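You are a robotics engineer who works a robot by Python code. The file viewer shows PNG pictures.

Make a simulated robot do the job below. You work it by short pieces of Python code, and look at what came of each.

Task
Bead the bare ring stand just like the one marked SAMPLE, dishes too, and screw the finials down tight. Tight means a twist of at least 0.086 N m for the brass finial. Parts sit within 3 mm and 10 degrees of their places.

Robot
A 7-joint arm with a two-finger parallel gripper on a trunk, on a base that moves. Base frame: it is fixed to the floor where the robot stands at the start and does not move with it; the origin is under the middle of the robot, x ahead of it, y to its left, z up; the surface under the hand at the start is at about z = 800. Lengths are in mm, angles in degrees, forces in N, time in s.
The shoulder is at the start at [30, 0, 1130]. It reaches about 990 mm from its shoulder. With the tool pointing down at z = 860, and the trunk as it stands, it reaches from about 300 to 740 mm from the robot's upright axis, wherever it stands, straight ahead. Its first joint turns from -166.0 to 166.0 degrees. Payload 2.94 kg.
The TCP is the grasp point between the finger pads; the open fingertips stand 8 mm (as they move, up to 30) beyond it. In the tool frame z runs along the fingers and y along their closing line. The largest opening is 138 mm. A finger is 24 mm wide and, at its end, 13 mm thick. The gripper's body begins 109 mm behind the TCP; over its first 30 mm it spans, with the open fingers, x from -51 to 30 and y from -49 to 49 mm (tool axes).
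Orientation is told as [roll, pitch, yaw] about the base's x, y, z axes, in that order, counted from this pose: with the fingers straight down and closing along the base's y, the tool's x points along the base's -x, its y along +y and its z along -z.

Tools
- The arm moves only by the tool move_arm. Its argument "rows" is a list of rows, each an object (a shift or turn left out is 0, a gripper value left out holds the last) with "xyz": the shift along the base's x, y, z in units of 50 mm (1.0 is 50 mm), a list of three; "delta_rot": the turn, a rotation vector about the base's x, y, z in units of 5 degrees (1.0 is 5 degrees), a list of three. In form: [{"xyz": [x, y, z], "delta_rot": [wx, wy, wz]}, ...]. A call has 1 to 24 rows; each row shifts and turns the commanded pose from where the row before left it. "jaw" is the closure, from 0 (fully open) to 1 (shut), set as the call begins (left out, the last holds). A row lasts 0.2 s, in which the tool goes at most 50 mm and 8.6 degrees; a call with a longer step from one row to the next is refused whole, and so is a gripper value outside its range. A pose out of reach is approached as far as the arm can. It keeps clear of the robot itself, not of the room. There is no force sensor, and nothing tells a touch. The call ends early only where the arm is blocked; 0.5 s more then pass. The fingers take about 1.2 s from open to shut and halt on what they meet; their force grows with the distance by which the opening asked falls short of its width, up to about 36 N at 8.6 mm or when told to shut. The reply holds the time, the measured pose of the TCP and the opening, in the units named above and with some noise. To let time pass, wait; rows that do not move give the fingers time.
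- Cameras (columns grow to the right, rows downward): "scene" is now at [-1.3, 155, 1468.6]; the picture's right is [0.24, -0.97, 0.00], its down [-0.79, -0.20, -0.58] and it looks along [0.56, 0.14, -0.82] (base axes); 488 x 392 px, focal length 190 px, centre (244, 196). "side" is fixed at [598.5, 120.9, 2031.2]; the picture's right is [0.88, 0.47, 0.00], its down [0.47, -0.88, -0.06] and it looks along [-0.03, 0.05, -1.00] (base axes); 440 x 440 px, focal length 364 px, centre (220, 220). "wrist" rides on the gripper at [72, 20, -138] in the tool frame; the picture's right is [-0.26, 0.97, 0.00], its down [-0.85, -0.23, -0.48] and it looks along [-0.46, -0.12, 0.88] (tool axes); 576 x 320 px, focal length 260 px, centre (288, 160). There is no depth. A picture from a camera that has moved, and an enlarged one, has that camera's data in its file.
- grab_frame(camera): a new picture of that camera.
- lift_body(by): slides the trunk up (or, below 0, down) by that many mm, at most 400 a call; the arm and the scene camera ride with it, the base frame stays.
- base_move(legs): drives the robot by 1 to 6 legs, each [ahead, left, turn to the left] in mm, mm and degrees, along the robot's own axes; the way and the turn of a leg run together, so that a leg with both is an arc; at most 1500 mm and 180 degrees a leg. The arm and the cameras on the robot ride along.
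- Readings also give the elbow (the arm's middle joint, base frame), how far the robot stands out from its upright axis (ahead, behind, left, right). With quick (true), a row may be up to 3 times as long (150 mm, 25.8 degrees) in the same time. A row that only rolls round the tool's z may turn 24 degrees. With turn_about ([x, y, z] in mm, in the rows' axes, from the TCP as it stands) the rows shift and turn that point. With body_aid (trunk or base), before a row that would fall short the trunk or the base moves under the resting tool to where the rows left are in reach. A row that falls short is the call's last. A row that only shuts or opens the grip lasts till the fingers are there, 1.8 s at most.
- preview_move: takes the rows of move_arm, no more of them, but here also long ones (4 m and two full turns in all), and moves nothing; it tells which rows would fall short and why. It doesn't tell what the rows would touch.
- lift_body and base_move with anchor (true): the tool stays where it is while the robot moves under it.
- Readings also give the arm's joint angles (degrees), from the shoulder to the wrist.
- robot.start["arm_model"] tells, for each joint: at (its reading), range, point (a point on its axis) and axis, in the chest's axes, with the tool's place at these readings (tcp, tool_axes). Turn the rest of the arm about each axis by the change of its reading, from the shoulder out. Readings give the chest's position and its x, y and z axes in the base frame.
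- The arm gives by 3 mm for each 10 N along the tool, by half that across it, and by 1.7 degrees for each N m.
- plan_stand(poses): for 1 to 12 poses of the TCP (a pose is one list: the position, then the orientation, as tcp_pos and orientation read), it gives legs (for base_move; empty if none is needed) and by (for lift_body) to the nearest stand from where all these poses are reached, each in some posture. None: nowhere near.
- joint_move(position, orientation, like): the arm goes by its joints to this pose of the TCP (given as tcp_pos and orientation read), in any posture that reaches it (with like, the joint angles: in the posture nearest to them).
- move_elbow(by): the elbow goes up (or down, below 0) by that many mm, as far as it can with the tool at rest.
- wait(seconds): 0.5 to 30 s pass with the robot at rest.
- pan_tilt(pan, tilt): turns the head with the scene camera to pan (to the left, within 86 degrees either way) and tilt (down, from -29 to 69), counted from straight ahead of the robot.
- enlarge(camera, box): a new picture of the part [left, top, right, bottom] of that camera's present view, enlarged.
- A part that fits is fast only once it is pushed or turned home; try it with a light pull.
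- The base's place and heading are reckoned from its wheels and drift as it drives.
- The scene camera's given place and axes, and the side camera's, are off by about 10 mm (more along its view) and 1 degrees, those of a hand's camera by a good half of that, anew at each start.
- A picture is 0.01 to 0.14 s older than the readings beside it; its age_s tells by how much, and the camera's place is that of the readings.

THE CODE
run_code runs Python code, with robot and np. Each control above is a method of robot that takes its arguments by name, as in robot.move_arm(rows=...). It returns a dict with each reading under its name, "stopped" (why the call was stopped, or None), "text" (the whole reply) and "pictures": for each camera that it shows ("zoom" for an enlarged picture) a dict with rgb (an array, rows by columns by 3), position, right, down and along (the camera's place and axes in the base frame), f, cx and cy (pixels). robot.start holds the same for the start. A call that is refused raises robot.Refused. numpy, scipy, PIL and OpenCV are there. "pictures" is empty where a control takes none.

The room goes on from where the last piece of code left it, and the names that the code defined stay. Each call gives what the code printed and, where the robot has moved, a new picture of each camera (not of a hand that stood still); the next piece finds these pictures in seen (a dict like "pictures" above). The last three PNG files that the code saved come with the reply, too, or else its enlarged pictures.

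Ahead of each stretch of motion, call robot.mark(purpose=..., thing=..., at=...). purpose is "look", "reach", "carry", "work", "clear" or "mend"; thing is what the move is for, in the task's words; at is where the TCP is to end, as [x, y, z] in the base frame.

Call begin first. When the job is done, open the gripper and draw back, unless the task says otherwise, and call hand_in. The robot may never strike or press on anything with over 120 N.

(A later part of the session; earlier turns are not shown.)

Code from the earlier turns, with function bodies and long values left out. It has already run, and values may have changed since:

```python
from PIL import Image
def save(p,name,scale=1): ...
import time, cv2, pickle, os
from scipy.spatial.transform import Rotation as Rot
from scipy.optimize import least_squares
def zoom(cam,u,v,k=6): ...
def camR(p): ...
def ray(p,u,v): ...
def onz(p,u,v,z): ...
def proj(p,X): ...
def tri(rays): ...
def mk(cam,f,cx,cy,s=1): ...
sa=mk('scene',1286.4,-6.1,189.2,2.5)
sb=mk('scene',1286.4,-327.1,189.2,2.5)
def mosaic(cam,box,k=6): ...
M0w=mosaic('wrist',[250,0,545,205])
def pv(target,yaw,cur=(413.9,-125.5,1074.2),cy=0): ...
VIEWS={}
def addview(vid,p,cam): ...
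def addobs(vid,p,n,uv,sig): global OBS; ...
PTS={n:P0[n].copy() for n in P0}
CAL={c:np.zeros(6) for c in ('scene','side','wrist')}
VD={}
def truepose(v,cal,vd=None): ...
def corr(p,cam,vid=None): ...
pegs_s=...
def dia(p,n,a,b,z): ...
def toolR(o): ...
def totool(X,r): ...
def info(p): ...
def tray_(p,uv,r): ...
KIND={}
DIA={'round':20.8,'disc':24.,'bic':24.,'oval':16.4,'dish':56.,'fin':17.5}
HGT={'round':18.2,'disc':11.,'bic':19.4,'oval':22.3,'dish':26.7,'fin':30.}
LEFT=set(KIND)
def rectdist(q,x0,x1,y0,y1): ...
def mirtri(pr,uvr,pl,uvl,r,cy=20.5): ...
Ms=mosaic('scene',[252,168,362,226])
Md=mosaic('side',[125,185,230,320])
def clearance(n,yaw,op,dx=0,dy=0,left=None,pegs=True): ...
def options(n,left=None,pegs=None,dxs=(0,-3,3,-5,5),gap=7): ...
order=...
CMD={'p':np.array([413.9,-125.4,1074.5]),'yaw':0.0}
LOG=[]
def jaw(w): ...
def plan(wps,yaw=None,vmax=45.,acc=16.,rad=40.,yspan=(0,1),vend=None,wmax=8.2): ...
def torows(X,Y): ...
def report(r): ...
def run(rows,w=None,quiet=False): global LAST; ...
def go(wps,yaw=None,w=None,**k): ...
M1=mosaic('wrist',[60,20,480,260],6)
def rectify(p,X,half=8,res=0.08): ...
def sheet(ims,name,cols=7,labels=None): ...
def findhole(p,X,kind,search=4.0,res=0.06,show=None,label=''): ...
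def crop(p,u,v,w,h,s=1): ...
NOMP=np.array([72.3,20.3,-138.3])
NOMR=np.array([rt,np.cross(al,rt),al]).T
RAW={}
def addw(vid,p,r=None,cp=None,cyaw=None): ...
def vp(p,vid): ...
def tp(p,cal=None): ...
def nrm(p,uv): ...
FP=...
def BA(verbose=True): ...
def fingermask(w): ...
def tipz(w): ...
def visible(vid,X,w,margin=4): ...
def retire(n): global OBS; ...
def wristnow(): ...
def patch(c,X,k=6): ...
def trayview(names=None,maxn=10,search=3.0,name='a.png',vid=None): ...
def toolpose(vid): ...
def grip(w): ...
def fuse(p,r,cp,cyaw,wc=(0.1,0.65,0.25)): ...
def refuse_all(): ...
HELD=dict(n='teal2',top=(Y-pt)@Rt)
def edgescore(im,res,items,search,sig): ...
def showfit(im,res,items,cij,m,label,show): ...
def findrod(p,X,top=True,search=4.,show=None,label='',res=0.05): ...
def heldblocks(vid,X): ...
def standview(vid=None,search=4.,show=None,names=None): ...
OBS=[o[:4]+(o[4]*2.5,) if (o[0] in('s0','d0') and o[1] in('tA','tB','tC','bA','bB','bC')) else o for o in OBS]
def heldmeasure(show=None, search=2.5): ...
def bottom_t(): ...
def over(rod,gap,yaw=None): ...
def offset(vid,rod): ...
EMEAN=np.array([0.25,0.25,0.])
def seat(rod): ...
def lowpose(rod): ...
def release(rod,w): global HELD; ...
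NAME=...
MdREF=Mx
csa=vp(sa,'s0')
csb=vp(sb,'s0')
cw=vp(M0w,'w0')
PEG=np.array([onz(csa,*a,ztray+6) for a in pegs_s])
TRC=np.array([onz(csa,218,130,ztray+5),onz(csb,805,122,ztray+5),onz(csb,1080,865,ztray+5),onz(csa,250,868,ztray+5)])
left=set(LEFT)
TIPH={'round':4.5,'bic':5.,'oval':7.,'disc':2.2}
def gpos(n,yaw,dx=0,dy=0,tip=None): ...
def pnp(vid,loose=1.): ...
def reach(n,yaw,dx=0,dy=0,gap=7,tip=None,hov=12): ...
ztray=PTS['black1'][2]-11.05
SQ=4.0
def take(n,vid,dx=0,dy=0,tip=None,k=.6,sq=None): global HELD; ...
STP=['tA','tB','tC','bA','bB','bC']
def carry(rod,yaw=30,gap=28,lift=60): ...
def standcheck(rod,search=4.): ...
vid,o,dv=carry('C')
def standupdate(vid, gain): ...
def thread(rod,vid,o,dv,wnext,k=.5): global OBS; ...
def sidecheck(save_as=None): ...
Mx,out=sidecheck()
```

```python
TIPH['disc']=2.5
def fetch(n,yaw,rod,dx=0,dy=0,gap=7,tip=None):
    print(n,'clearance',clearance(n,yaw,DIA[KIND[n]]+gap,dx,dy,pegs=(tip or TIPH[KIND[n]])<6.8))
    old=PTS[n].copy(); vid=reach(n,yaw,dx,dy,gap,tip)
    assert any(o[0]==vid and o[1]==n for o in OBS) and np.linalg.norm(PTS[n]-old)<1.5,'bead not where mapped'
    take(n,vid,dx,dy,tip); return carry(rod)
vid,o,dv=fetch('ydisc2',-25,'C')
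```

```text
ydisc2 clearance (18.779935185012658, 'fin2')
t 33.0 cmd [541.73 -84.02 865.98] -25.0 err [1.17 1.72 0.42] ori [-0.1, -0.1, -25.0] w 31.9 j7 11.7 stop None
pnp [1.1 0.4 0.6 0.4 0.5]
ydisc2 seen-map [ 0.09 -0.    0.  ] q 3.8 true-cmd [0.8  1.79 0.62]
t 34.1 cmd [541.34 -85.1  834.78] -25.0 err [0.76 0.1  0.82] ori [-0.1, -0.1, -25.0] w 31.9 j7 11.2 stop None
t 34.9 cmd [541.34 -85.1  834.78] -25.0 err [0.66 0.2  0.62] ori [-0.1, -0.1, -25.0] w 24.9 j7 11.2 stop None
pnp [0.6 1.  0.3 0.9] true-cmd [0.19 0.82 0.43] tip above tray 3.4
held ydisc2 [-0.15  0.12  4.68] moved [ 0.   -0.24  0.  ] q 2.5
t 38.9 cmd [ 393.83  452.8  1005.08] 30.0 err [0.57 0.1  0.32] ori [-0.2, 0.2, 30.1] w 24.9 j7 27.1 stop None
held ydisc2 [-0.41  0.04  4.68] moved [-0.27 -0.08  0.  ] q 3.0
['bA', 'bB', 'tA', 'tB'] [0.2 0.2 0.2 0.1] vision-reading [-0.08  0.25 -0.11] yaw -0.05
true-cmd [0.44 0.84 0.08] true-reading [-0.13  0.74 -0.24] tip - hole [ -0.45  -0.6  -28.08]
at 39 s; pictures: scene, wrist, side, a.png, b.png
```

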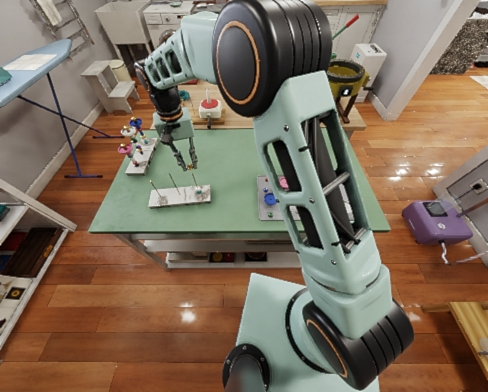

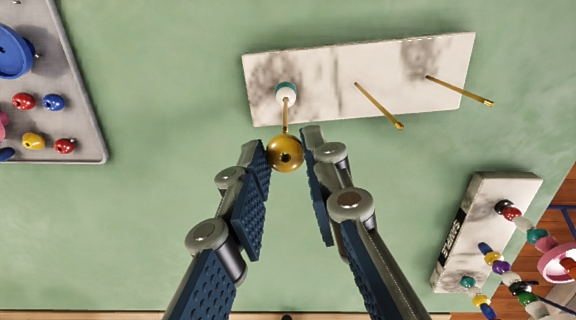

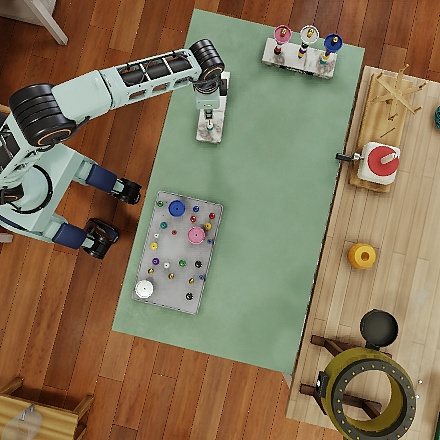

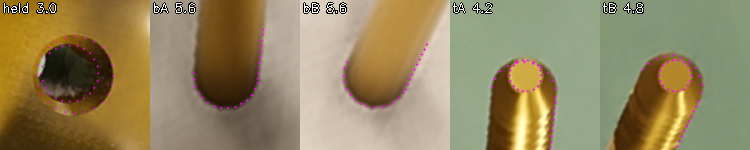

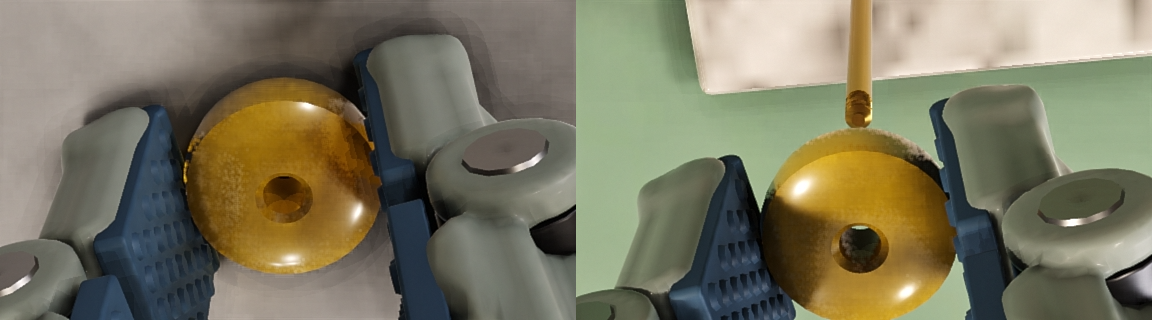

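```python
EMEAN=np.array([0.3,0.5,0.])
thread('C',vid,o,dv,25)
Mx,out=sidecheck()
# rim cross-section from the start pictures: rectify the far rim at several heights in two views
cw=vp(M0w,'w0'); cs=vp(Ms,'s0'); cd=vp(MdREF,'d0'); c1=vp(M1,'w1')
e=(TRC[1]-TRC[0]); e/=np.linalg.norm(e); nn=np.array([-e[1],e[0],0]); P=TRC[0]+e*330
for nm,c_ in [('w0',cw),('s0',cs),('d0',cd),('w1',c1)]:
    s=np.arange(-10,10,.1); pts=P[None,None]+s[:,None,None]*nn+np.linspace(-8,8,20)[None,:,None]*e; pts[...,2]=ztray+5
    uv=proj(c_,pts)-.5; v=cv2.remap(c_['rgb'],uv[...,0].astype(np.float32),uv[...,1].astype(np.float32),cv2.INTER_LINEAR).astype(float).mean(1)
    gr=v[:,1]-.5*(v[:,0]+v[:,2]); i=np.argmax(gr>gr[-15:].mean()*.45); d=P-c_['position']
    print(nm,'outer edge at',round(s[i],2),'slope',round(float(d@nn/-d[2]),3))
```

```text
t 41.2 cmd [393.49 452.36 894.17] 30.0 err [ 0.21 -0.26 -0.97] ori [0.1, -0.1, 30.2] w 24.9 j7 28.0 stop None
t 42.0 cmd [393.49 452.36 894.17] 30.0 err [ 2.01 -3.16  0.23] ori [0.1, -0.1, 30.2] w 29.5 j7 27.9 stop None
changed on the tray: {}
w0 outer edge at 4.5 slope 0.747
s0 outer edge at 4.2 slope 0.864
d0 outer edge at 5.0 slope -0.016
w1 outer edge at 4.1 slope 0.965
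at 42 s; pictures: scene, wrist, side, c.png
```

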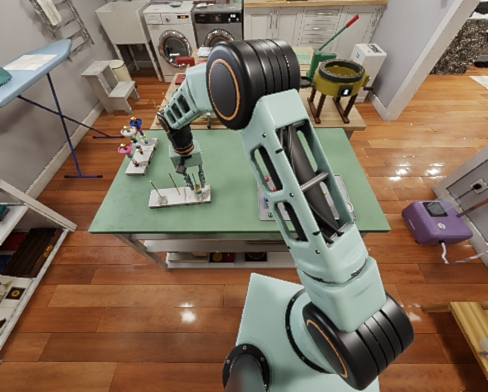

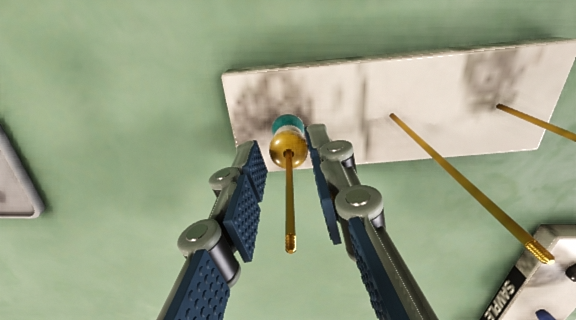

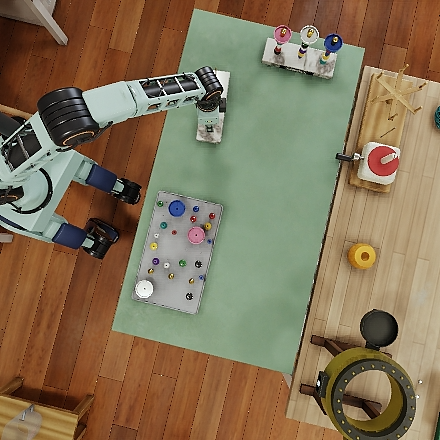

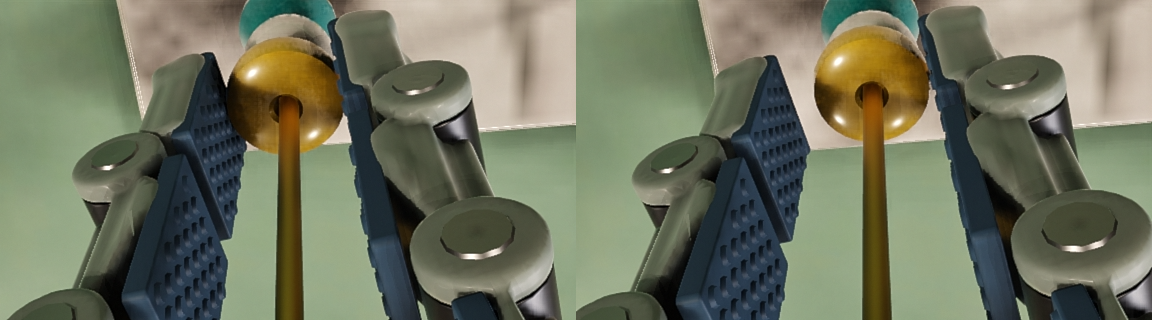

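```python
for cp,cy,r in LOG: print(r['time'],np.round(cp),round(cy),np.array(r['tcp_pos'])-cp,r['joint angles'],r['elbow'],r['chest position'][2])
```

```text
2.3 [449.  26. 925.] 41 [ 0.33  0.09 -0.1 ] [0.8, 23.1, 4.9, 118.0, -2.6, 38.9, -35.3] [204.5, -0.9, 1445.4] 1129.6
3.6 [453.  27. 862.] 41 [-0.26  0.06  1.1 ] [-0.1, 31.5, 4.2, 118.1, -3.8, 30.4, -34.0] [247.2, 0.6, 1417.7] 1129.6
4.5 [453.  27. 837.] 41 [-0.03  1.39  0.73] [-0.3, 35.0, 3.8, 118.1, -4.2, 27.0, -33.8] [263.1, 3.2, 1401.3] 1129.6
5.3 [453.  27. 837.] 41 [-0.13  1.49  0.63] [-1.1, 34.9, 3.3, 118.2, -4.6, 26.9, -33.1] [264.3, 6.0, 1408.1] 1129.6
8.5 [ 393.  398. 1035.] 30 [-0.25  0.15  0.3 ] [-38.8, 30.2, 12.8, 85.8, -7.2, 65.0, 22.8] [185.2, 137.6, 1424.9] 1129.6
9.9 [ 395.  454. 1010.] 30 [-0.12  0.27 -1.06] [-43.4, 38.5, 12.6, 76.0, -8.6, 66.5, 26.5] [210.9, 177.7, 1390.0] 1129.6
11.0 [395. 454. 983.] 30 [0.48 0.87 0.04] [-43.5, 40.2, 12.3, 77.5, -9.0, 63.3, 26.8] [211.7, 183.1, 1382.4] 1129.6
12.5 [394. 453. 947.] 30 [-0.23 -0.58 -1.26] [-43.6, 42.4, 11.9, 80.0, -9.4, 58.5, 27.1] [217.9, 190.3, 1371.6] 1129.6
14.2 [395. 454. 873.] 30 [-0.45 -0.19 -1.45] [-44.3, 48.9, 10.7, 81.5, -10.6, 50.7, 27.9] [235.0, 209.5, 1338.6] 1129.6
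14.7 [395. 454. 873.] 30 [-0.45 -0.29 -1.25] [-44.3, 48.9, 10.7, 81.5, -10.6, 50.6, 27.9] [236.3, 210.7, 1339.3] 1129.6
19.4 [ 536. -128.  866.] 104 [-0.81 -1.12 -0.44] [25.5, 42.5, 15.4, 96.9, -15.7, 42.7, -106.4] [273.5, -107.3, 1373.0] 1129.6
20.4 [ 535. -127.  837.] 104 [0.55 1.21 0.22] [24.6, 45.6, 14.5, 96.8, -16.7, 39.7, -105.4] [290.5, -107.0, 1356.6] 1129.6
21.2 [ 535. -127.  837.] 104 [-0.95  0.41  0.32] [24.7, 45.5, 14.5, 97.1, -16.7, 39.6, -105.4] [287.4, -107.5, 1358.5] 1129.6
25.4 [ 397.  455. 1007.] 30 [-0.46  0.25 -0.39] [-43.0, 39.1, 13.3, 75.6, -9.3, 66.3, 27.2] [208.9, 179.9, 1388.8] 1129.6
28.0 [397. 454. 878.] 30 [0.04 0.78 0.11] [-43.8, 48.7, 11.5, 81.1, -11.2, 51.3, 28.5] [237.0, 207.9, 1343.3] 1129.6
28.6 [397. 454. 878.] 30 [ 0.04  0.78 -0.29] [-43.9, 48.7, 11.5, 81.1, -11.3, 51.2, 28.6] [237.0, 207.9, 1343.3] 1129.6
33.0 [542. -84. 866.] -25 [1.17 1.72 0.42] [4.9, 41.1, -5.6, 97.7, 5.4, 41.4, 11.7] [292.8, -28.0, 1377.2] 1129.6
34.1 [541. -85. 835.] -25 [0.76 0.1  0.82] [5.4, 44.6, -5.3, 97.8, 5.8, 37.9, 11.2] [303.0, -28.8, 1361.1] 1129.6
34.9 [541. -85. 835.] -25 [0.66 0.2  0.62] [5.4, 44.6, -5.3, 97.8, 5.8, 37.8, 11.2] [303.0, -28.8, 1361.1] 1129.6
38.9 [ 394.  453. 1005.] 30 [0.57 0.1  0.32] [-43.0, 38.9, 13.3, 76.2, -9.2, 66.1, 27.1] [207.3, 177.2, 1391.0] 1129.6
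41.2 [393. 452. 894.] 30 [ 0.21 -0.26 -0.97] [-43.4, 46.7, 11.9, 81.9, -10.7, 52.5, 28.0] [231.2, 201.6, 1352.9] 1129.6
42.0 [393. 452. 894.] 30 [ 2.01 -3.16  0.23] [-43.3, 46.7, 11.9, 81.9, -10.8, 52.5, 27.9] [232.5, 199.5, 1352.6] 1129.6
at 42 s; pictures: none, as the robot has not moved
```

```python
for cp,cy,r in LOG[-5:]: print(r['time'],r['robot x, y, heading'],r['chest position'],r['chest axes'])
sh=[]; vid,got=standview(show=sh,search=5); print(got,pnp(vid,6.)); pt,Rt=toolpose(vid); print('true-cmd',pt-CMD['p'],'cam reading',RAW[vid]['cpos']-Rt@NOMP-CMD['p']); sheet(sh,'a.png')
OBS=[x for x in OBS if x[0]!=vid]
Mn=mosaic('scene',[140,170,220,215]); c_=vp(Mn,'s0'); im=Mn['rgb'].copy()
for n in STP:
    u,v=proj(c_,PTS[n]); cv2.circle(im,(int(u),int(v)),1,(255,0,0),-1)
Image.fromarray(im).resize((im.shape[1]*2,im.shape[0]*2),Image.BICUBIC).save('b.png')
```

```text
34.1 [-0.1, -0.5, 0.1] [0.1, 0.0, 1129.6] [[1.0, 0.0, -0.0001], [0.0, 1.0, 0.0], [0.0001, 0.0, 1.0]]
34.9 [-0.1, -0.5, 0.1] [-0.0, 0.0, 1129.6] [[1.0, 0.0, 0.0], [0.0, 1.0, 0.0], [0.0, 0.0, 1.0]]
38.9 [-0.1, -0.5, 0.1] [0.1, 0.1, 1129.6] [[1.0, 0.0, -0.0001], [0.0, 1.0, -0.0001], [0.0001, 0.0001, 1.0]]
41.2 [-0.1, -0.5, 0.1] [-0.1, 0.2, 1129.6] [[1.0, 0.0001, 0.0001], [-0.0001, 1.0, -0.0002], [-0.0001, 0.0002, 1.0]]
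42.0 [-0.1, -0.5, 0.1] [-0.0, 0.0, 1129.6] [[1.0, -0.0001, 0.0], [0.0001, 1.0, 0.0], [0.0, 0.0, 1.0]]
['bA', 'bB', 'tB'] [0.3 0.7 0.4]
true-cmd [ 1.65 -1.52 -0.78] cam reading [ 2.11 -0.79  0.14]
at 42 s; pictures: a.png, b.png
```

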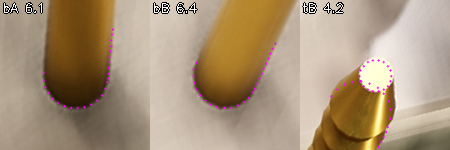

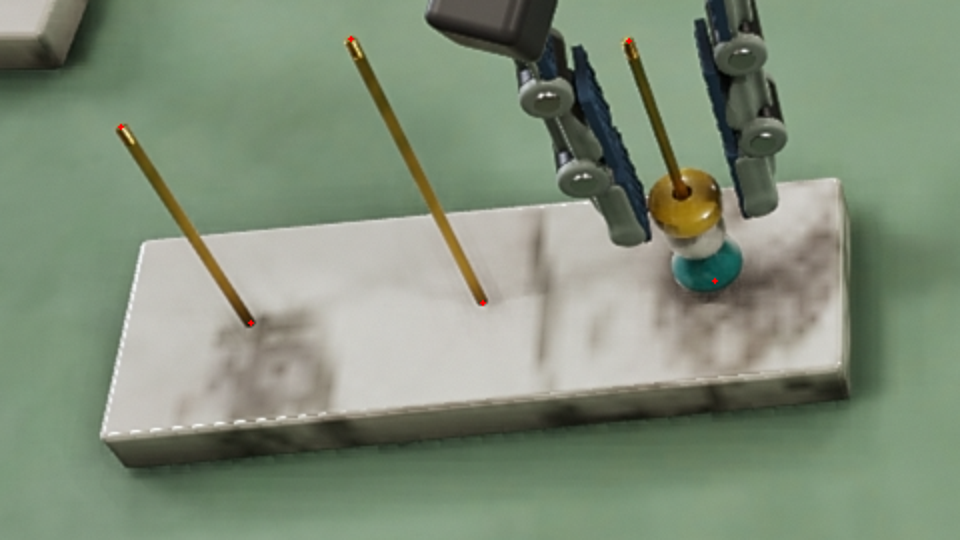

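```python
TIPH['oval']=7.8
def thread(rod,vid,o,dv,wnext,k=.75):
    global OBS
    big=np.hypot(*dv[:2])>1.4
    p=CMD['p'].copy(); a=p[:2]+o[:2]
    standupdate(vid,1. if big else .25); OBS=[x for x in OBS if x[0]!=vid]
    lp=lowpose(rod); t=a if big else p[:2]+k*o[:2]; z0=p[2]+o[2]; H=HGT[KIND[HELD['n']]]
    zs=list(np.linspace(p[2],z0+2,max(2,int(np.ceil((p[2]-z0-2)/7))+1+int(np.hypot(*o[:2])>1.2)))[1:])+[z0-2,z0-7]; v=7.; z=zs[-1]
    zend=min(lp[2],z0-H*.5)
    while z-zend>1e-6:
        v=min(v+5,22,max(np.sqrt(2*8*(z-zend))*.8,3)); z=max(z-v,zend); zs.append(z)
    X=[p]+[np.array([*(t if z>z0-H else t*.4+lp[:2]*.6),z]) for z in zs]
    run(torows(np.array(X),np.full(len(X),CMD['yaw'])))
    w0=LAST['width']; z1=zoom('wrist',286,175,3)
    assert abs(LAST['tcp_pos'][2]-CMD['p'][2])<2.8,'not down'
    release(rod,max(wnext,w0+7))
    z2=zoom('wrist',286,175,3); sheet([z1['rgb'],z2['rgb']],'c.png',2)
def carry(rod,yaw=30,gap=7,lift=60):
    p=CMD['p'].copy(); h=over(rod,gap,yaw)-EMEAN; n=HELD['n']
    robot.mark(purpose='carry',thing=NAME[n],at=[h[0],h[1],float(max(seat(rod)+5+bottom_t()[2],PTS['t'+rod][2]-88))])
    zc=max(h[2]+38,PTS['tB'][2]+bottom_t()[2]+30); d=h[:2]-p[:2]; L=np.linalg.norm(d); m=h[:2]-d/L*{'C':190,'B':240,'A':290}[rod]
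    go([[p[0],p[1],p[2]+lift+20],[m[0],m[1],zc],[h[0],h[1],zc],h],yaw,rad=[45,80,26],yspan=(.1,.85),vend=8)
    return standcheck(rod)
vid,o,dv=fetch('boval1',2,'C',dx=2,gap=8)
```

```text
boval1 clearance (10.50199032929438, 'pink')
t 45.6 cmd [574.42 109.36 866.73] 2.0 err [ 1.98  0.64 -0.53] ori [0.0, -0.1, 2.0] w 24.8 j7 11.1 stop None
pnp [1.3 1.7 1.9 0.2 0.8 0.7]
boval1 seen-map [-0.11 -0.08  0.  ] q 2.9 true-cmd [ 1.61  0.66 -0.9 ]
t 46.7 cmd [573.34 108.88 840.08] 2.0 err [-0.14  0.62 -0.38] ori [0.0, -0.1, 2.0] w 24.8 j7 11.1 stop None
t 47.4 cmd [573.34 108.88 840.08] 2.0 err [-0.24  0.62 -0.58] ori [0.0, -0.1, 2.0] w 16.3 j7 11.1 stop None
pnp [2.7 2.4 0.5 0.8 0.5] true-cmd [-0.12  0.68 -0.5 ] tip above tray 7.8
held boval1 [ 0.72  0.05 -2.65] moved [-0.19  0.37  0.  ] q 2.2
t 50.9 cmd [394.52 452.97 988.39] 30.0 err [ 0.08  0.73 -0.89] ori [0.0, 0.0, 30.0] w 16.3 j7 27.0 stop None
held boval1 [ 0.64 -0.05 -2.65] moved [-0.09 -0.1   0.  ] q 2.8
['bA', 'bB', 'tA', 'tB'] [0.1 0.1 0.5 0.4] vision-reading [ 0.42 -0.3   0.36] yaw -0.05
true-cmd [ 0.81  0.15 -0.17] true-reading [ 0.73 -0.58  0.72] tip - hole [-0.62  0.36 -6.83]
at 51 s; pictures: scene, wrist, side, a.png, b.png
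```

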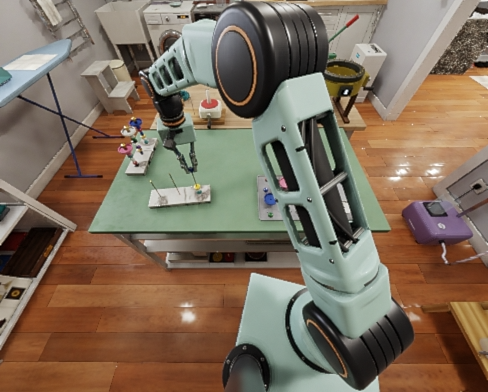

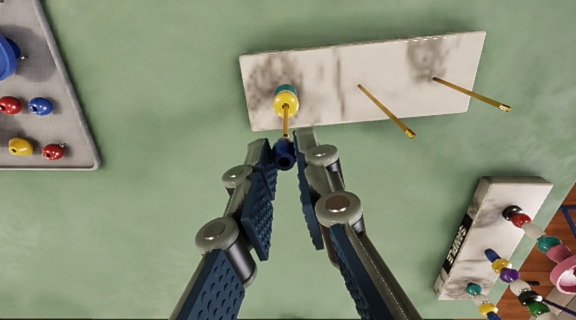

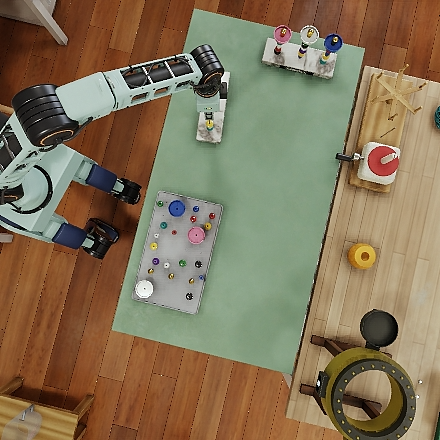

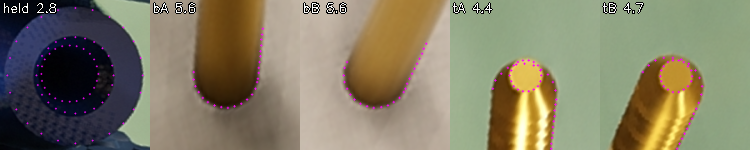

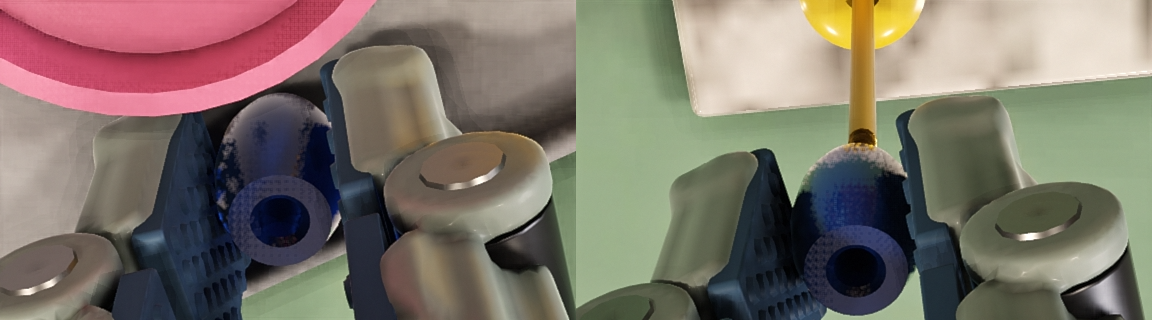

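```python
thread('C',vid,o,dv,29)
Mx,out=sidecheck()
def clearance(n,yaw,op,dx=0,dy=0,left=None,pegs=True,rimc=None):
    left=LEFT if left is None else left; rimc=pegs if rimc is None else rimc
    c,s=np.cos(np.radians(yaw)),np.sin(np.radians(yaw)); Rm=np.array([[c,-s],[s,c]])
    best=(99,None); w=DIA[KIND[n]]
    def d(X,th):
        q=(np.array(X)[...,:2]-PTS[n][:2])@Rm-[dx,dy]; q=np.abs(q); return rectdist(q,-12.3,12.3,w/2-.5,op/2+th)
    for m in left:
        if m==n: continue
        v=d(PTS[m],17 if KIND[m]=='dish' else 13)-DIA[KIND[m]]/2
        if v<best[0]: best=(round(float(v),1),m)
    if pegs:
        v=(d(PEG,12)-1.6).min()
        if v<best[0]: best=(round(float(v),1),'peg')
    if rimc:
        rim=np.concatenate([np.linspace(TRC[i],TRC[(i+1)%4],200) for i in range(4)])
        v=(d(rim,12)-.5).min()
        if v<best[0]: best=(round(float(v),1),'rim')
    return best
for n in ['red1','red2']:
    print(n,PTS[n],PEG[np.argmin(np.linalg.norm(PEG[:,:2]-PTS[n][:2],axis=1))])
    for dx in (0,4,-4): print(dx,[(y,)+clearance(n,y,28.3,dx,0,None,True,False) for y in range(-100,-10,10)])
```

```text
t 52.9 cmd [394.18 453.18 909.54] 30.0 err [ 2.02 -0.58  0.16] ori [0.1, -0.1, 30.0] w 16.3 j7 27.8 stop None
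t 53.4 cmd [394.18 453.18 909.54] 30.0 err [ 2.12 -0.58  0.06] ori [0.1, -0.1, 30.0] w 29.3 j7 27.8 stop None
changed on the tray: {}
red1 [540.   189.24 838.06] [530.83 197.59 825.24]
0 [(-100, -1.6, 'peg'), (-90, -0.6, 'peg'), (-80, 1.0, 'peg'), (-70, 2.8, 'peg'), (-60, 4.8, 'peg'), (-50, 5.6, 'ybic'), (-40, 1.3, 'ybic'), (-30, -2.9, 'ybic'), (-20, -4.6, 'ybic')]
4 [(-100, -1.6, 'peg'), (-90, -0.6, 'peg'), (-80, 1.4, 'peg'), (-70, 3.5, 'peg'), (-60, 5.0, 'ybic'), (-50, 1.6, 'ybic'), (-40, -2.7, 'ybic'), (-30, -6.3, 'ybic'), (-20, -5.0, 'ybic')]
-4 [(-100, -1.6, 'peg'), (-90, -0.6, 'peg'), (-80, 1.0, 'peg'), (-70, 2.8, 'peg'), (-60, 4.8, 'peg'), (-50, 6.9, 'peg'), (-40, 5.3, 'ybic'), (-30, 0.8, 'ybic'), (-20, -2.4, 'ybic')]
red2 [487.99 151.12 838.06] [492.12 139.24 825.24]
0 [(-100, -1.1, 'pink'), (-90, 2.4, 'blue'), (-80, 0.8, 'blue'), (-70, 0.4, 'blue'), (-60, 2.1, 'blue'), (-50, 4.1, 'peg'), (-40, 2.1, 'peg'), (-30, 0.3, 'peg'), (-20, -4.0, 'bround')]
4 [(-100, -4.7, 'pink'), (-90, -0.5, 'pink'), (-80, 1.5, 'blue'), (-70, 2.5, 'blue'), (-60, 5.2, 'blue'), (-50, 4.1, 'peg'), (-40, 2.1, 'peg'), (-30, 0.3, 'peg'), (-20, -1.2, 'peg')]
-4 [(-100, 2.4, 'blue'), (-90, 2.4, 'blue'), (-80, 0.6, 'blue'), (-70, -1.3, 'blue'), (-60, -0.8, 'blue'), (-50, 1.9, 'blue'), (-40, 0.6, 'bround'), (-30, -3.5, 'bround'), (-20, -7.5, 'bround')]
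at 53 s; pictures: scene, wrist, side, c.png
```

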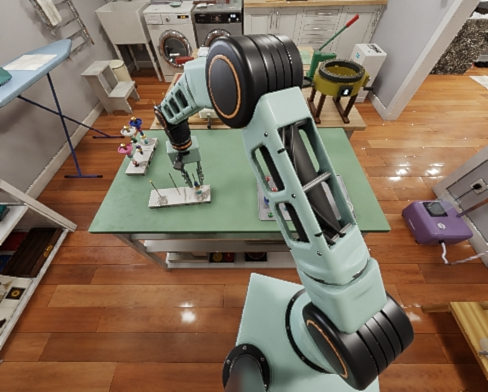

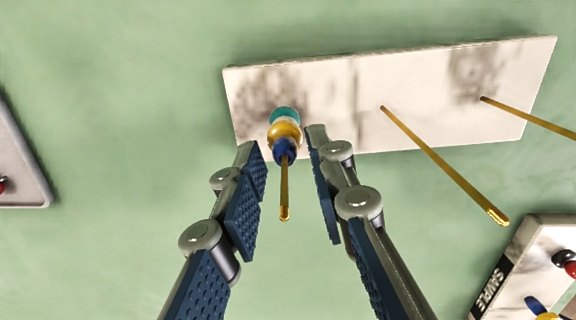

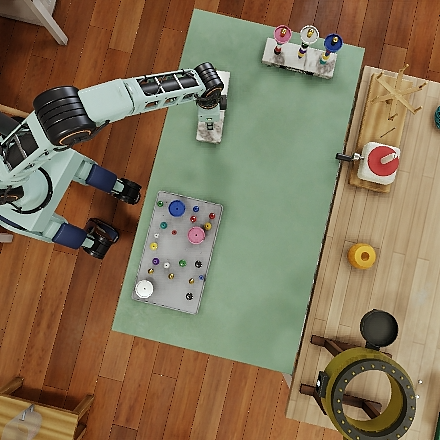

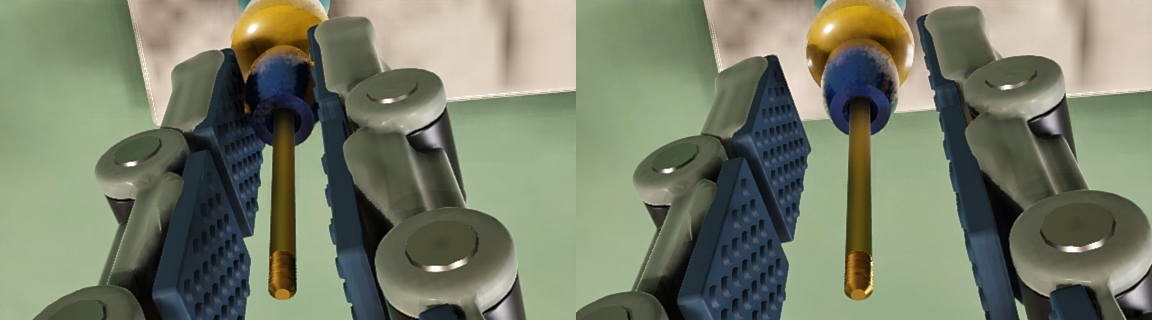

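```python
vid,o,dv=fetch('red1',-54,'C',dx=-1,tip=6.8)
```

```text
red1 clearance (8.1, 'ybic')
t 57.2 cmd [539.41 190.05 865.98] -54.0 err [-1.21 -0.65  1.22] ori [0.3, 0.0, -54.0] w 28.3 j7 68.7 stop None
pnp [0.5 0.7 0.9 0.4]
red1 seen-map [-0.08 -0.05  0.  ] q 3.0 true-cmd [ 1.   -0.81  0.74]
t 58.3 cmd [538.73 190.48 839.08] -54.0 err [ 1.97 -0.58  0.72] ori [0.1, 0.0, -53.8] w 28.3 j7 68.5 stop None
t 58.9 cmd [538.73 190.48 839.08] -54.0 err [ 1.87 -0.58  0.72] ori [0.1, 0.1, -54.2] w 21.1 j7 68.5 stop None
pnp [0.7 0.3 0.7] true-cmd [ 1.56 -0.54  0.41] tip above tray 7.7
held red1 [-0.58  0.24  1.43] moved [-0.19  0.99  0.  ] q 2.4
t 62.8 cmd [393.36 452.28 988.28] 30.0 err [ 0.44  0.02 -1.08] ori [0.3, 0.1, 29.8] w 21.1 j7 26.9 stop None
held red1 [-0.63  0.11  1.43] moved [-0.05 -0.12  0.  ] q 2.4
['bA', 'bB', 'tA', 'tB'] [0.4 0.3 0.2 0. ] vision-reading [-0.4  -0.45 -0.03] yaw -0.07
true-cmd [ 0.12 -0.36 -0.77] true-reading [-0.32 -0.38  0.3 ] tip - hole [ 0.16  0.89 -6.23]
at 63 s; pictures: scene, wrist, side, a.png, b.png
```

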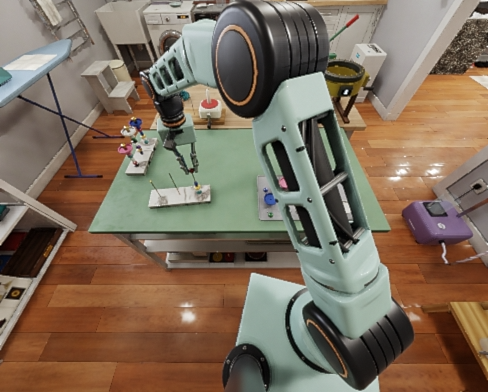

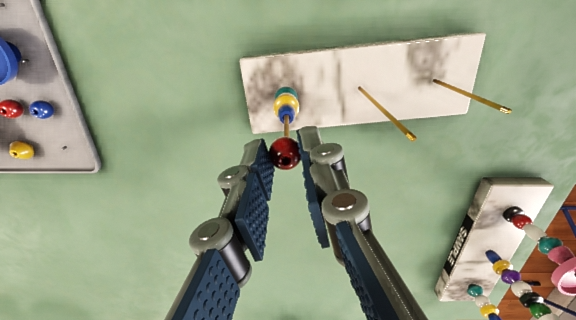

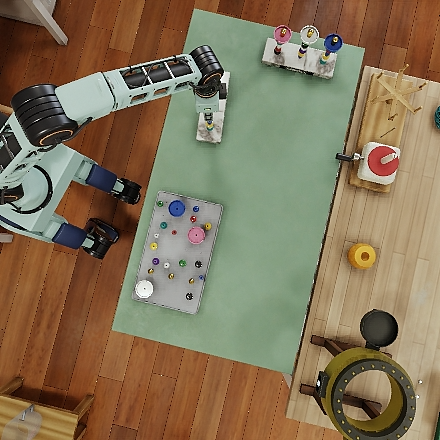

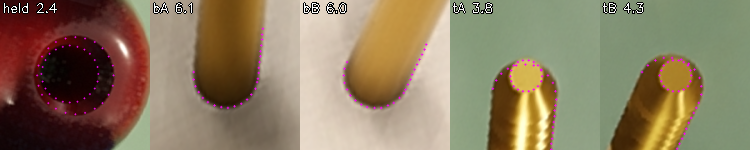

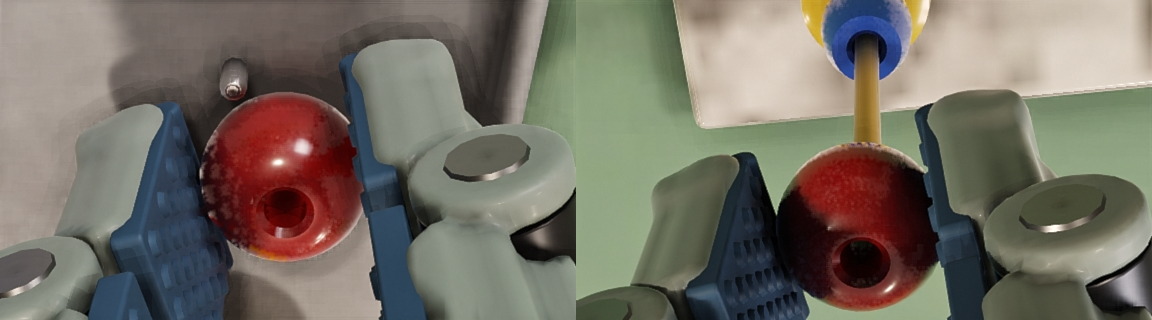

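```python
def step(rod,nxt,wnext):
    global vid,o,dv
    assert np.hypot(*o[:2])<2.5 and -10<o[2]<-3
    thread(rod,vid,o,dv,wnext); Mx,out=sidecheck()
    assert nxt not in out
    return out
out=step('C','boval2',25)
if not out: vid,o,dv=fetch('boval2',41,'B',gap=8)
```

```text
t 64.5 cmd [393.39 452.67 932.12] 30.0 err [ 0.41 -0.47  1.18] ori [0.1, -0.1, 30.3] w 21.1 j7 27.3 stop None
t 65.1 cmd [393.39 452.67 932.12] 30.0 err [ 0.61 -0.57  1.08] ori [-0.1, -0.1, 29.8] w 27.9 j7 27.7 stop None
changed on the tray: {}
boval2 clearance (7.4, 'black1')
t 69.1 cmd [603.17 -10.33 866.73] 41.0 err [ 1.33  0.13 -0.03] ori [0.0, 0.3, 40.9] w 25.2 j7 -36.6 stop None
pnp [1.5 1.5 1.5 1.3 2.1]
boval2 seen-map [-0.19  0.01  0.  ] q 3.3 true-cmd [-0.12  0.27  0.05]
t 70.3 cmd [603.04 -10.47 840.08] 41.0 err [ 0.46  1.07 -0.78] ori [0.0, 0.2, 40.9] w 25.2 j7 -36.4 stop None
t 70.8 cmd [603.04 -10.47 840.08] 41.0 err [ 0.16  0.97 -0.88] ori [0.0, 0.2, 40.9] w 16.1 j7 -36.4 stop None
pnp [1.5 0.6 0.8] true-cmd [-0.58  0.23 -0.88] tip above tray 7.4
held boval2 [-0.72 -0.03 -3.03] moved [-0.39  0.36  0.  ] q 2.4
t 75.3 cmd [365.73 528.18 999.16] 30.0 err [ 0.87 -0.78 -0.56] ori [0.3, 0.2, 30.1] w 16.1 j7 32.4 stop None
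held boval2 [-0.7  -0.01 -3.03] moved [0.02 0.02 0.  ] q 2.8
['bA', 'bB', 'tA', 'tC'] [0.4 0.4 0.2 0.2] vision-reading [-0.22  0.81 -0.13] yaw 0.01
true-cmd [ 1.19  0.22 -0.75] true-reading [ 0.32  0.99 -0.2 ] tip - hole [-0.78  0.25 -6.24]
at 75 s; pictures: scene, wrist, side, c.png, a.png, b.png
```

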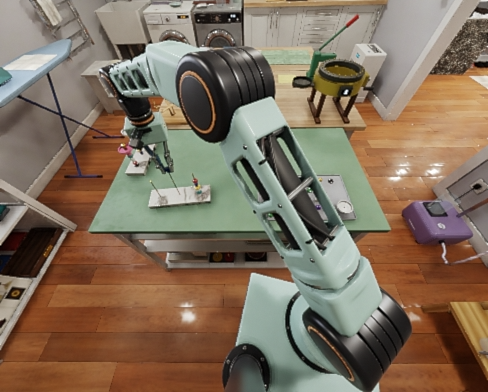

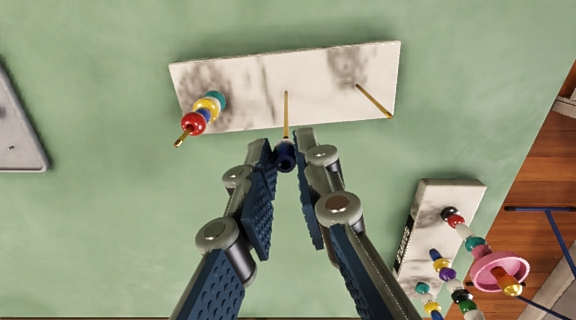

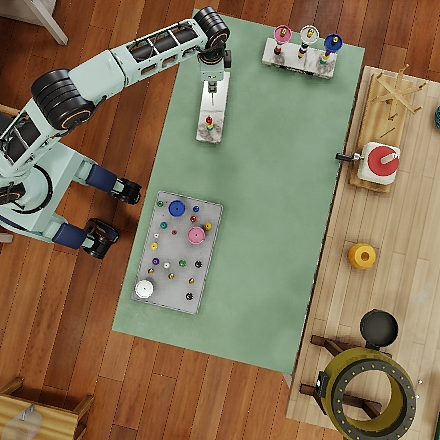

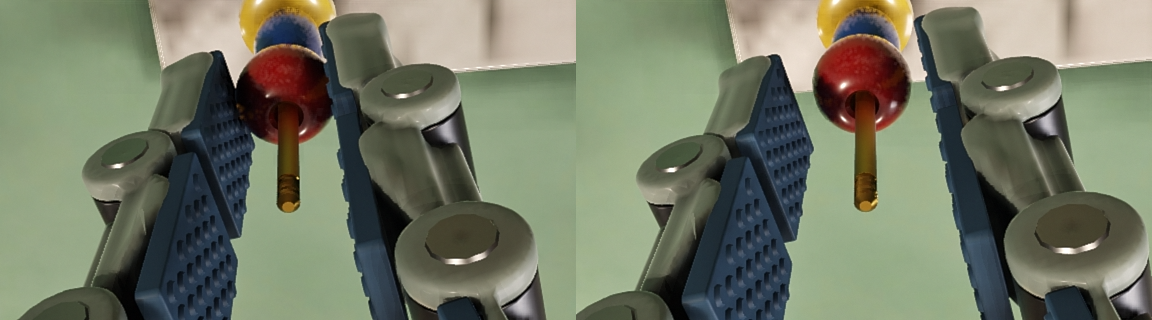

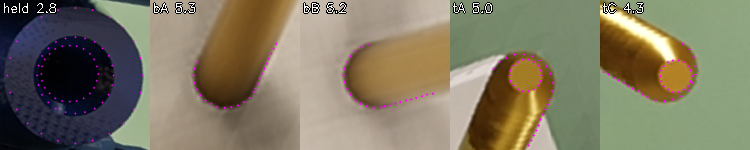

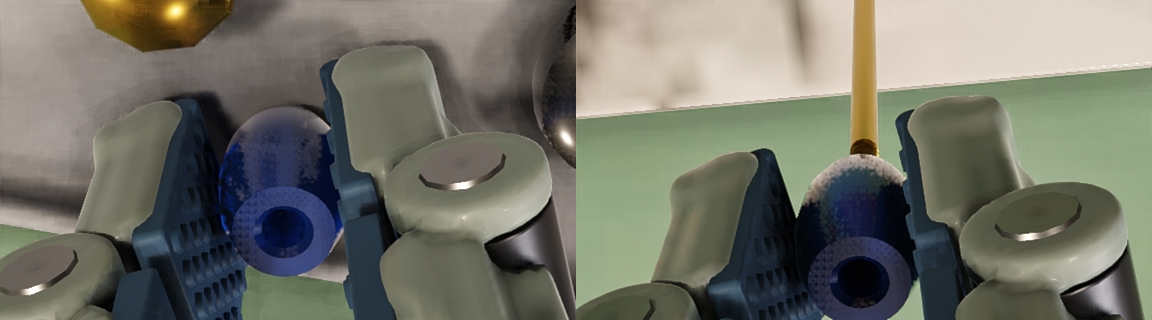

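```python
Msm=mosaic('wrist',[385,170,535,320],5); save(Msm,'a.png',1.2)
out=step('B','ydisc1',31)
for dx in (0,3,6): print(dx,[(y,)+clearance('ydisc1',y,31,dx) for y in list(range(45,75,5))+[98,104,110]])
```

```text
t 77.4 cmd [365.54 528.12 884.49] 30.0 err [-0.34 -0.82  1.11] ori [-0.1, -0.2, 30.1] w 16.1 j7 33.7 stop None
t 78.0 cmd [365.54 528.12 884.49] 30.0 err [-0.34 -0.92  0.71] ori [-0.1, -0.2, 30.1] w 31.1 j7 33.7 stop None
changed on the tray: {}
0 [(45, 0.3, 'peg'), (50, 1.4, 'peg'), (55, 2.7, 'peg'), (60, 1.8, 'rim'), (65, 1.3, 'rim'), (70, 0.5, 'rim'), (98, 1.7, 'rim'), (104, 2.6, 'rim'), (110, 1.6, 'rim')]
3 [(45, -2.1, 'woval'), (50, -0.2, 'woval'), (55, 2.3, 'woval'), (60, 3.8, 'peg'), (65, 2.9, 'rim'), (70, 2.3, 'rim'), (98, 1.9, 'rim'), (104, 2.6, 'rim'), (110, 1.2, 'rim')]
6 [(45, -4.5, 'woval'), (50, -3.1, 'woval'), (55, -0.7, 'woval'), (60, 1.6, 'woval'), (65, 3.6, 'woval'), (70, 3.8, 'rim'), (98, 2.3, 'rim'), (104, 2.6, 'rim'), (110, 1.0, 'rim')]
at 78 s; pictures: scene, wrist, side, a.png, c.png
```

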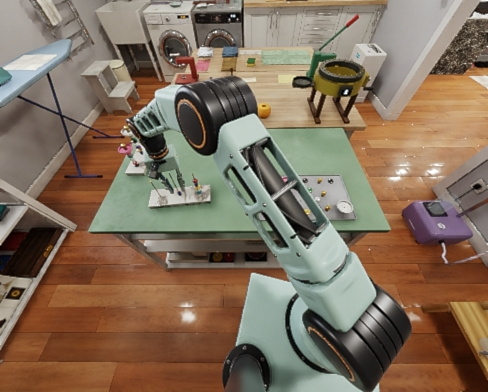

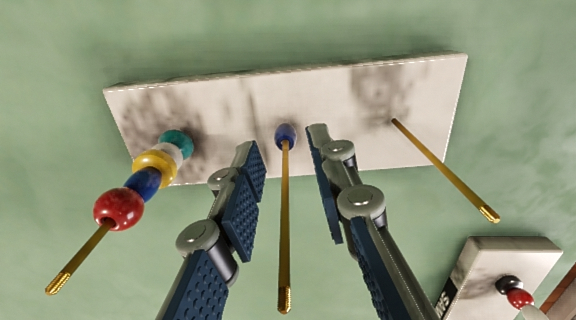

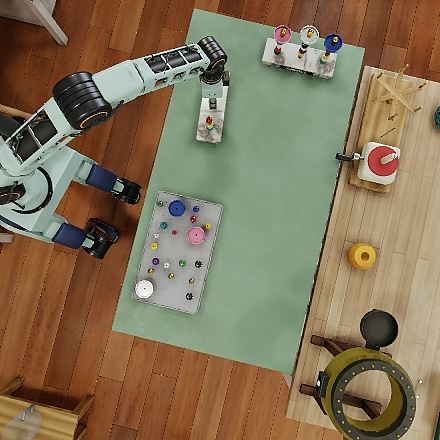

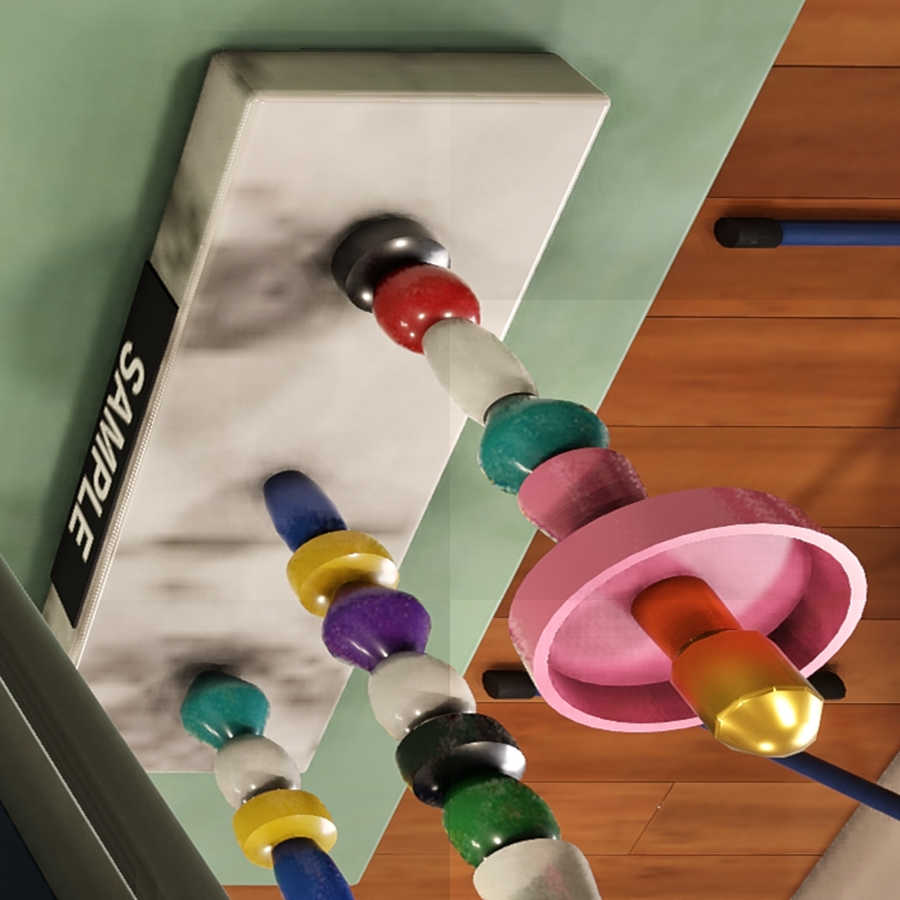

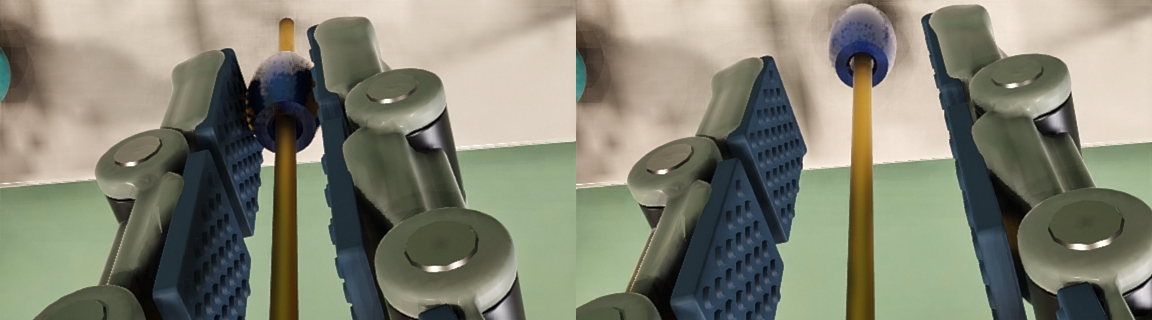

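```python
DIA['disc']=24.7
vid,o,dv=fetch('ydisc1',103,'B',dx=0,dy=-0.6,gap=6.3,tip=2.8)
```

```text
ydisc1 clearance (3.2, 'rim')
t 82.2 cmd [413.08   7.88 865.98] 103.0 err [-1.18  0.72  1.52] ori [0.1, 0.0, 102.9] w 31.1 j7 -88.7 stop None
pnp [1.7 1.2 2.2 0.4 0.8]
ydisc1 seen-map [0.09 0.02 0.  ] q 3.6 true-cmd [-0.84  0.57  1.08]
t 83.4 cmd [413.68   7.56 835.08] 103.0 err [-0.78  1.04 -1.98] ori [0.0, 0.0, 102.8] w 31.1 j7 -86.7 stop None
t 83.9 cmd [413.68   7.56 835.08] 103.0 err [-0.68  1.04 -2.08] ori [0.0, 0.0, 102.8] w 25.0 j7 -86.7 stop None
pnp [0.7 0.8 0.3] true-cmd [ 0.07  0.79 -0.62] tip above tray 2.7
held ydisc1 [0.22 0.21 3.93] moved [-0.09 -1.06  0.  ] q 2.8
t 88.2 cmd [366.71 528.21 994.47] 30.0 err [ 0.79 -0.11 -0.17] ori [0.1, 0.1, 29.9] w 25.0 j7 33.3 stop None
held ydisc1 [-0.06  0.04  3.93] moved [-0.28 -0.16  0.  ] q 2.7
['bA', 'tA', 'tC'] [0.4 0.2 0. ] vision-reading [-0.12  0.16  0.11] yaw 0.04
true-cmd [ 0.75  0.12 -0.05] true-reading [-0.04  0.23  0.12] tip - hole [-0.74  0.38 -6.95]
at 88 s; pictures: scene, wrist, side, a.png, b.png
```

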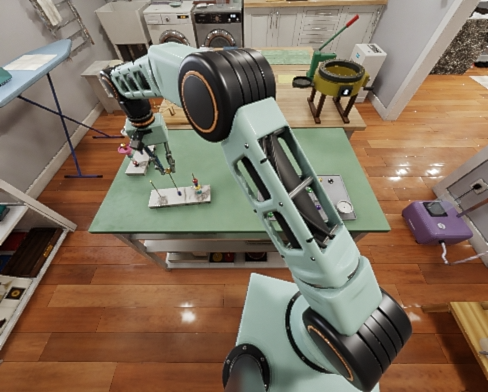

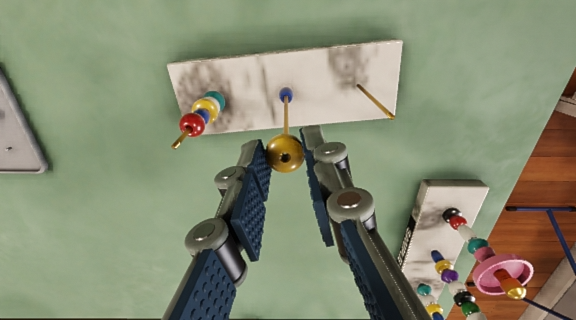

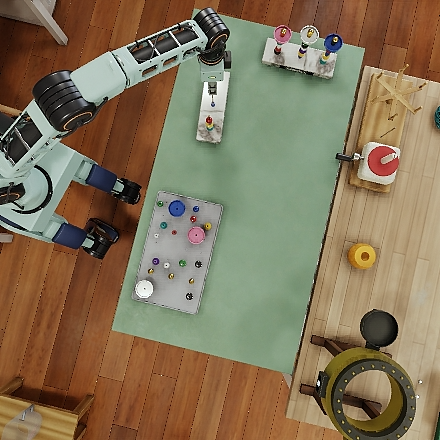

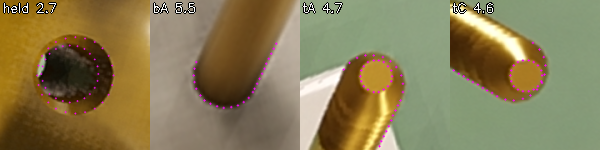

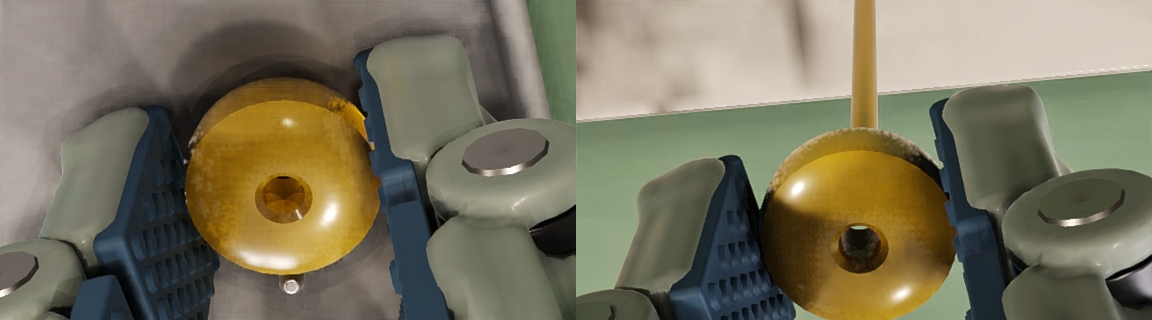

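```python
out=step('B','purple',31)
for n in ['purple','white1','black1','green']:
    print(n,options(n,dxs=(0,-2,2,-4,4,-6,6))[:6])
z=zoom('side',165,268,6); c_=vp(z,'d0'); im=z['rgb'].copy()
for n in ['fin1','fin2','fin3','purple','white1']:
    u,v=proj(c_,PTS[n]); cv2.circle(im,(int(u),int(v)),1,(255,0,0),-1)
Image.fromarray(im).resize((880,880),Image.BICUBIC).save('a.png')
```

```text
t 90.3 cmd [366.31 528.3  884.49] 30.0 err [ 1.29 -0.9  -0.49] ori [0.2, -0.1, 30.0] w 25.0 j7 34.3 stop None
t 91.0 cmd [366.31 528.3  884.49] 30.0 err [ 1.69 -1.8   0.71] ori [0.2, 0.0, 30.0] w 31.8 j7 34.1 stop None
changed on the tray: {}
purple [(7.4, -40, -6, 'peg'), (6.0, -40, -4, 'fin3'), (4.0, -40, -2, 'fin3'), (2.0, -40, 0, 'fin3'), (1.8, 32, 6, 'peg'), (0.0, -40, 2, 'fin3')]
white1 [(8.0, -37, 6, 'peg'), (6.0, -37, 4, 'peg'), (4.0, -37, 2, 'peg'), (2.0, -37, 0, 'peg'), (0.3, 44, -6, 'purple'), (0.0, -37, -2, 'peg')]
black1 [(11.4, 44, -6, 'rim'), (9.6, 44, -4, 'peg'), (7.8, 44, -2, 'peg'), (7.5, 14, 6, 'peg'), (7.5, 14, 4, 'peg'), (7.5, 14, 2, 'peg')]
green [(3.8, 14, 0, 'rim'), (3.2, 20, 2, 'rim'), (2.9, 29, 6, 'peg'), (2.7, 26, 4, 'rim'), (1.8, 14, -2, 'rim'), (-0.2, 14, -4, 'rim')]
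at 91 s; pictures: scene, wrist, side, c.png, a.png
```

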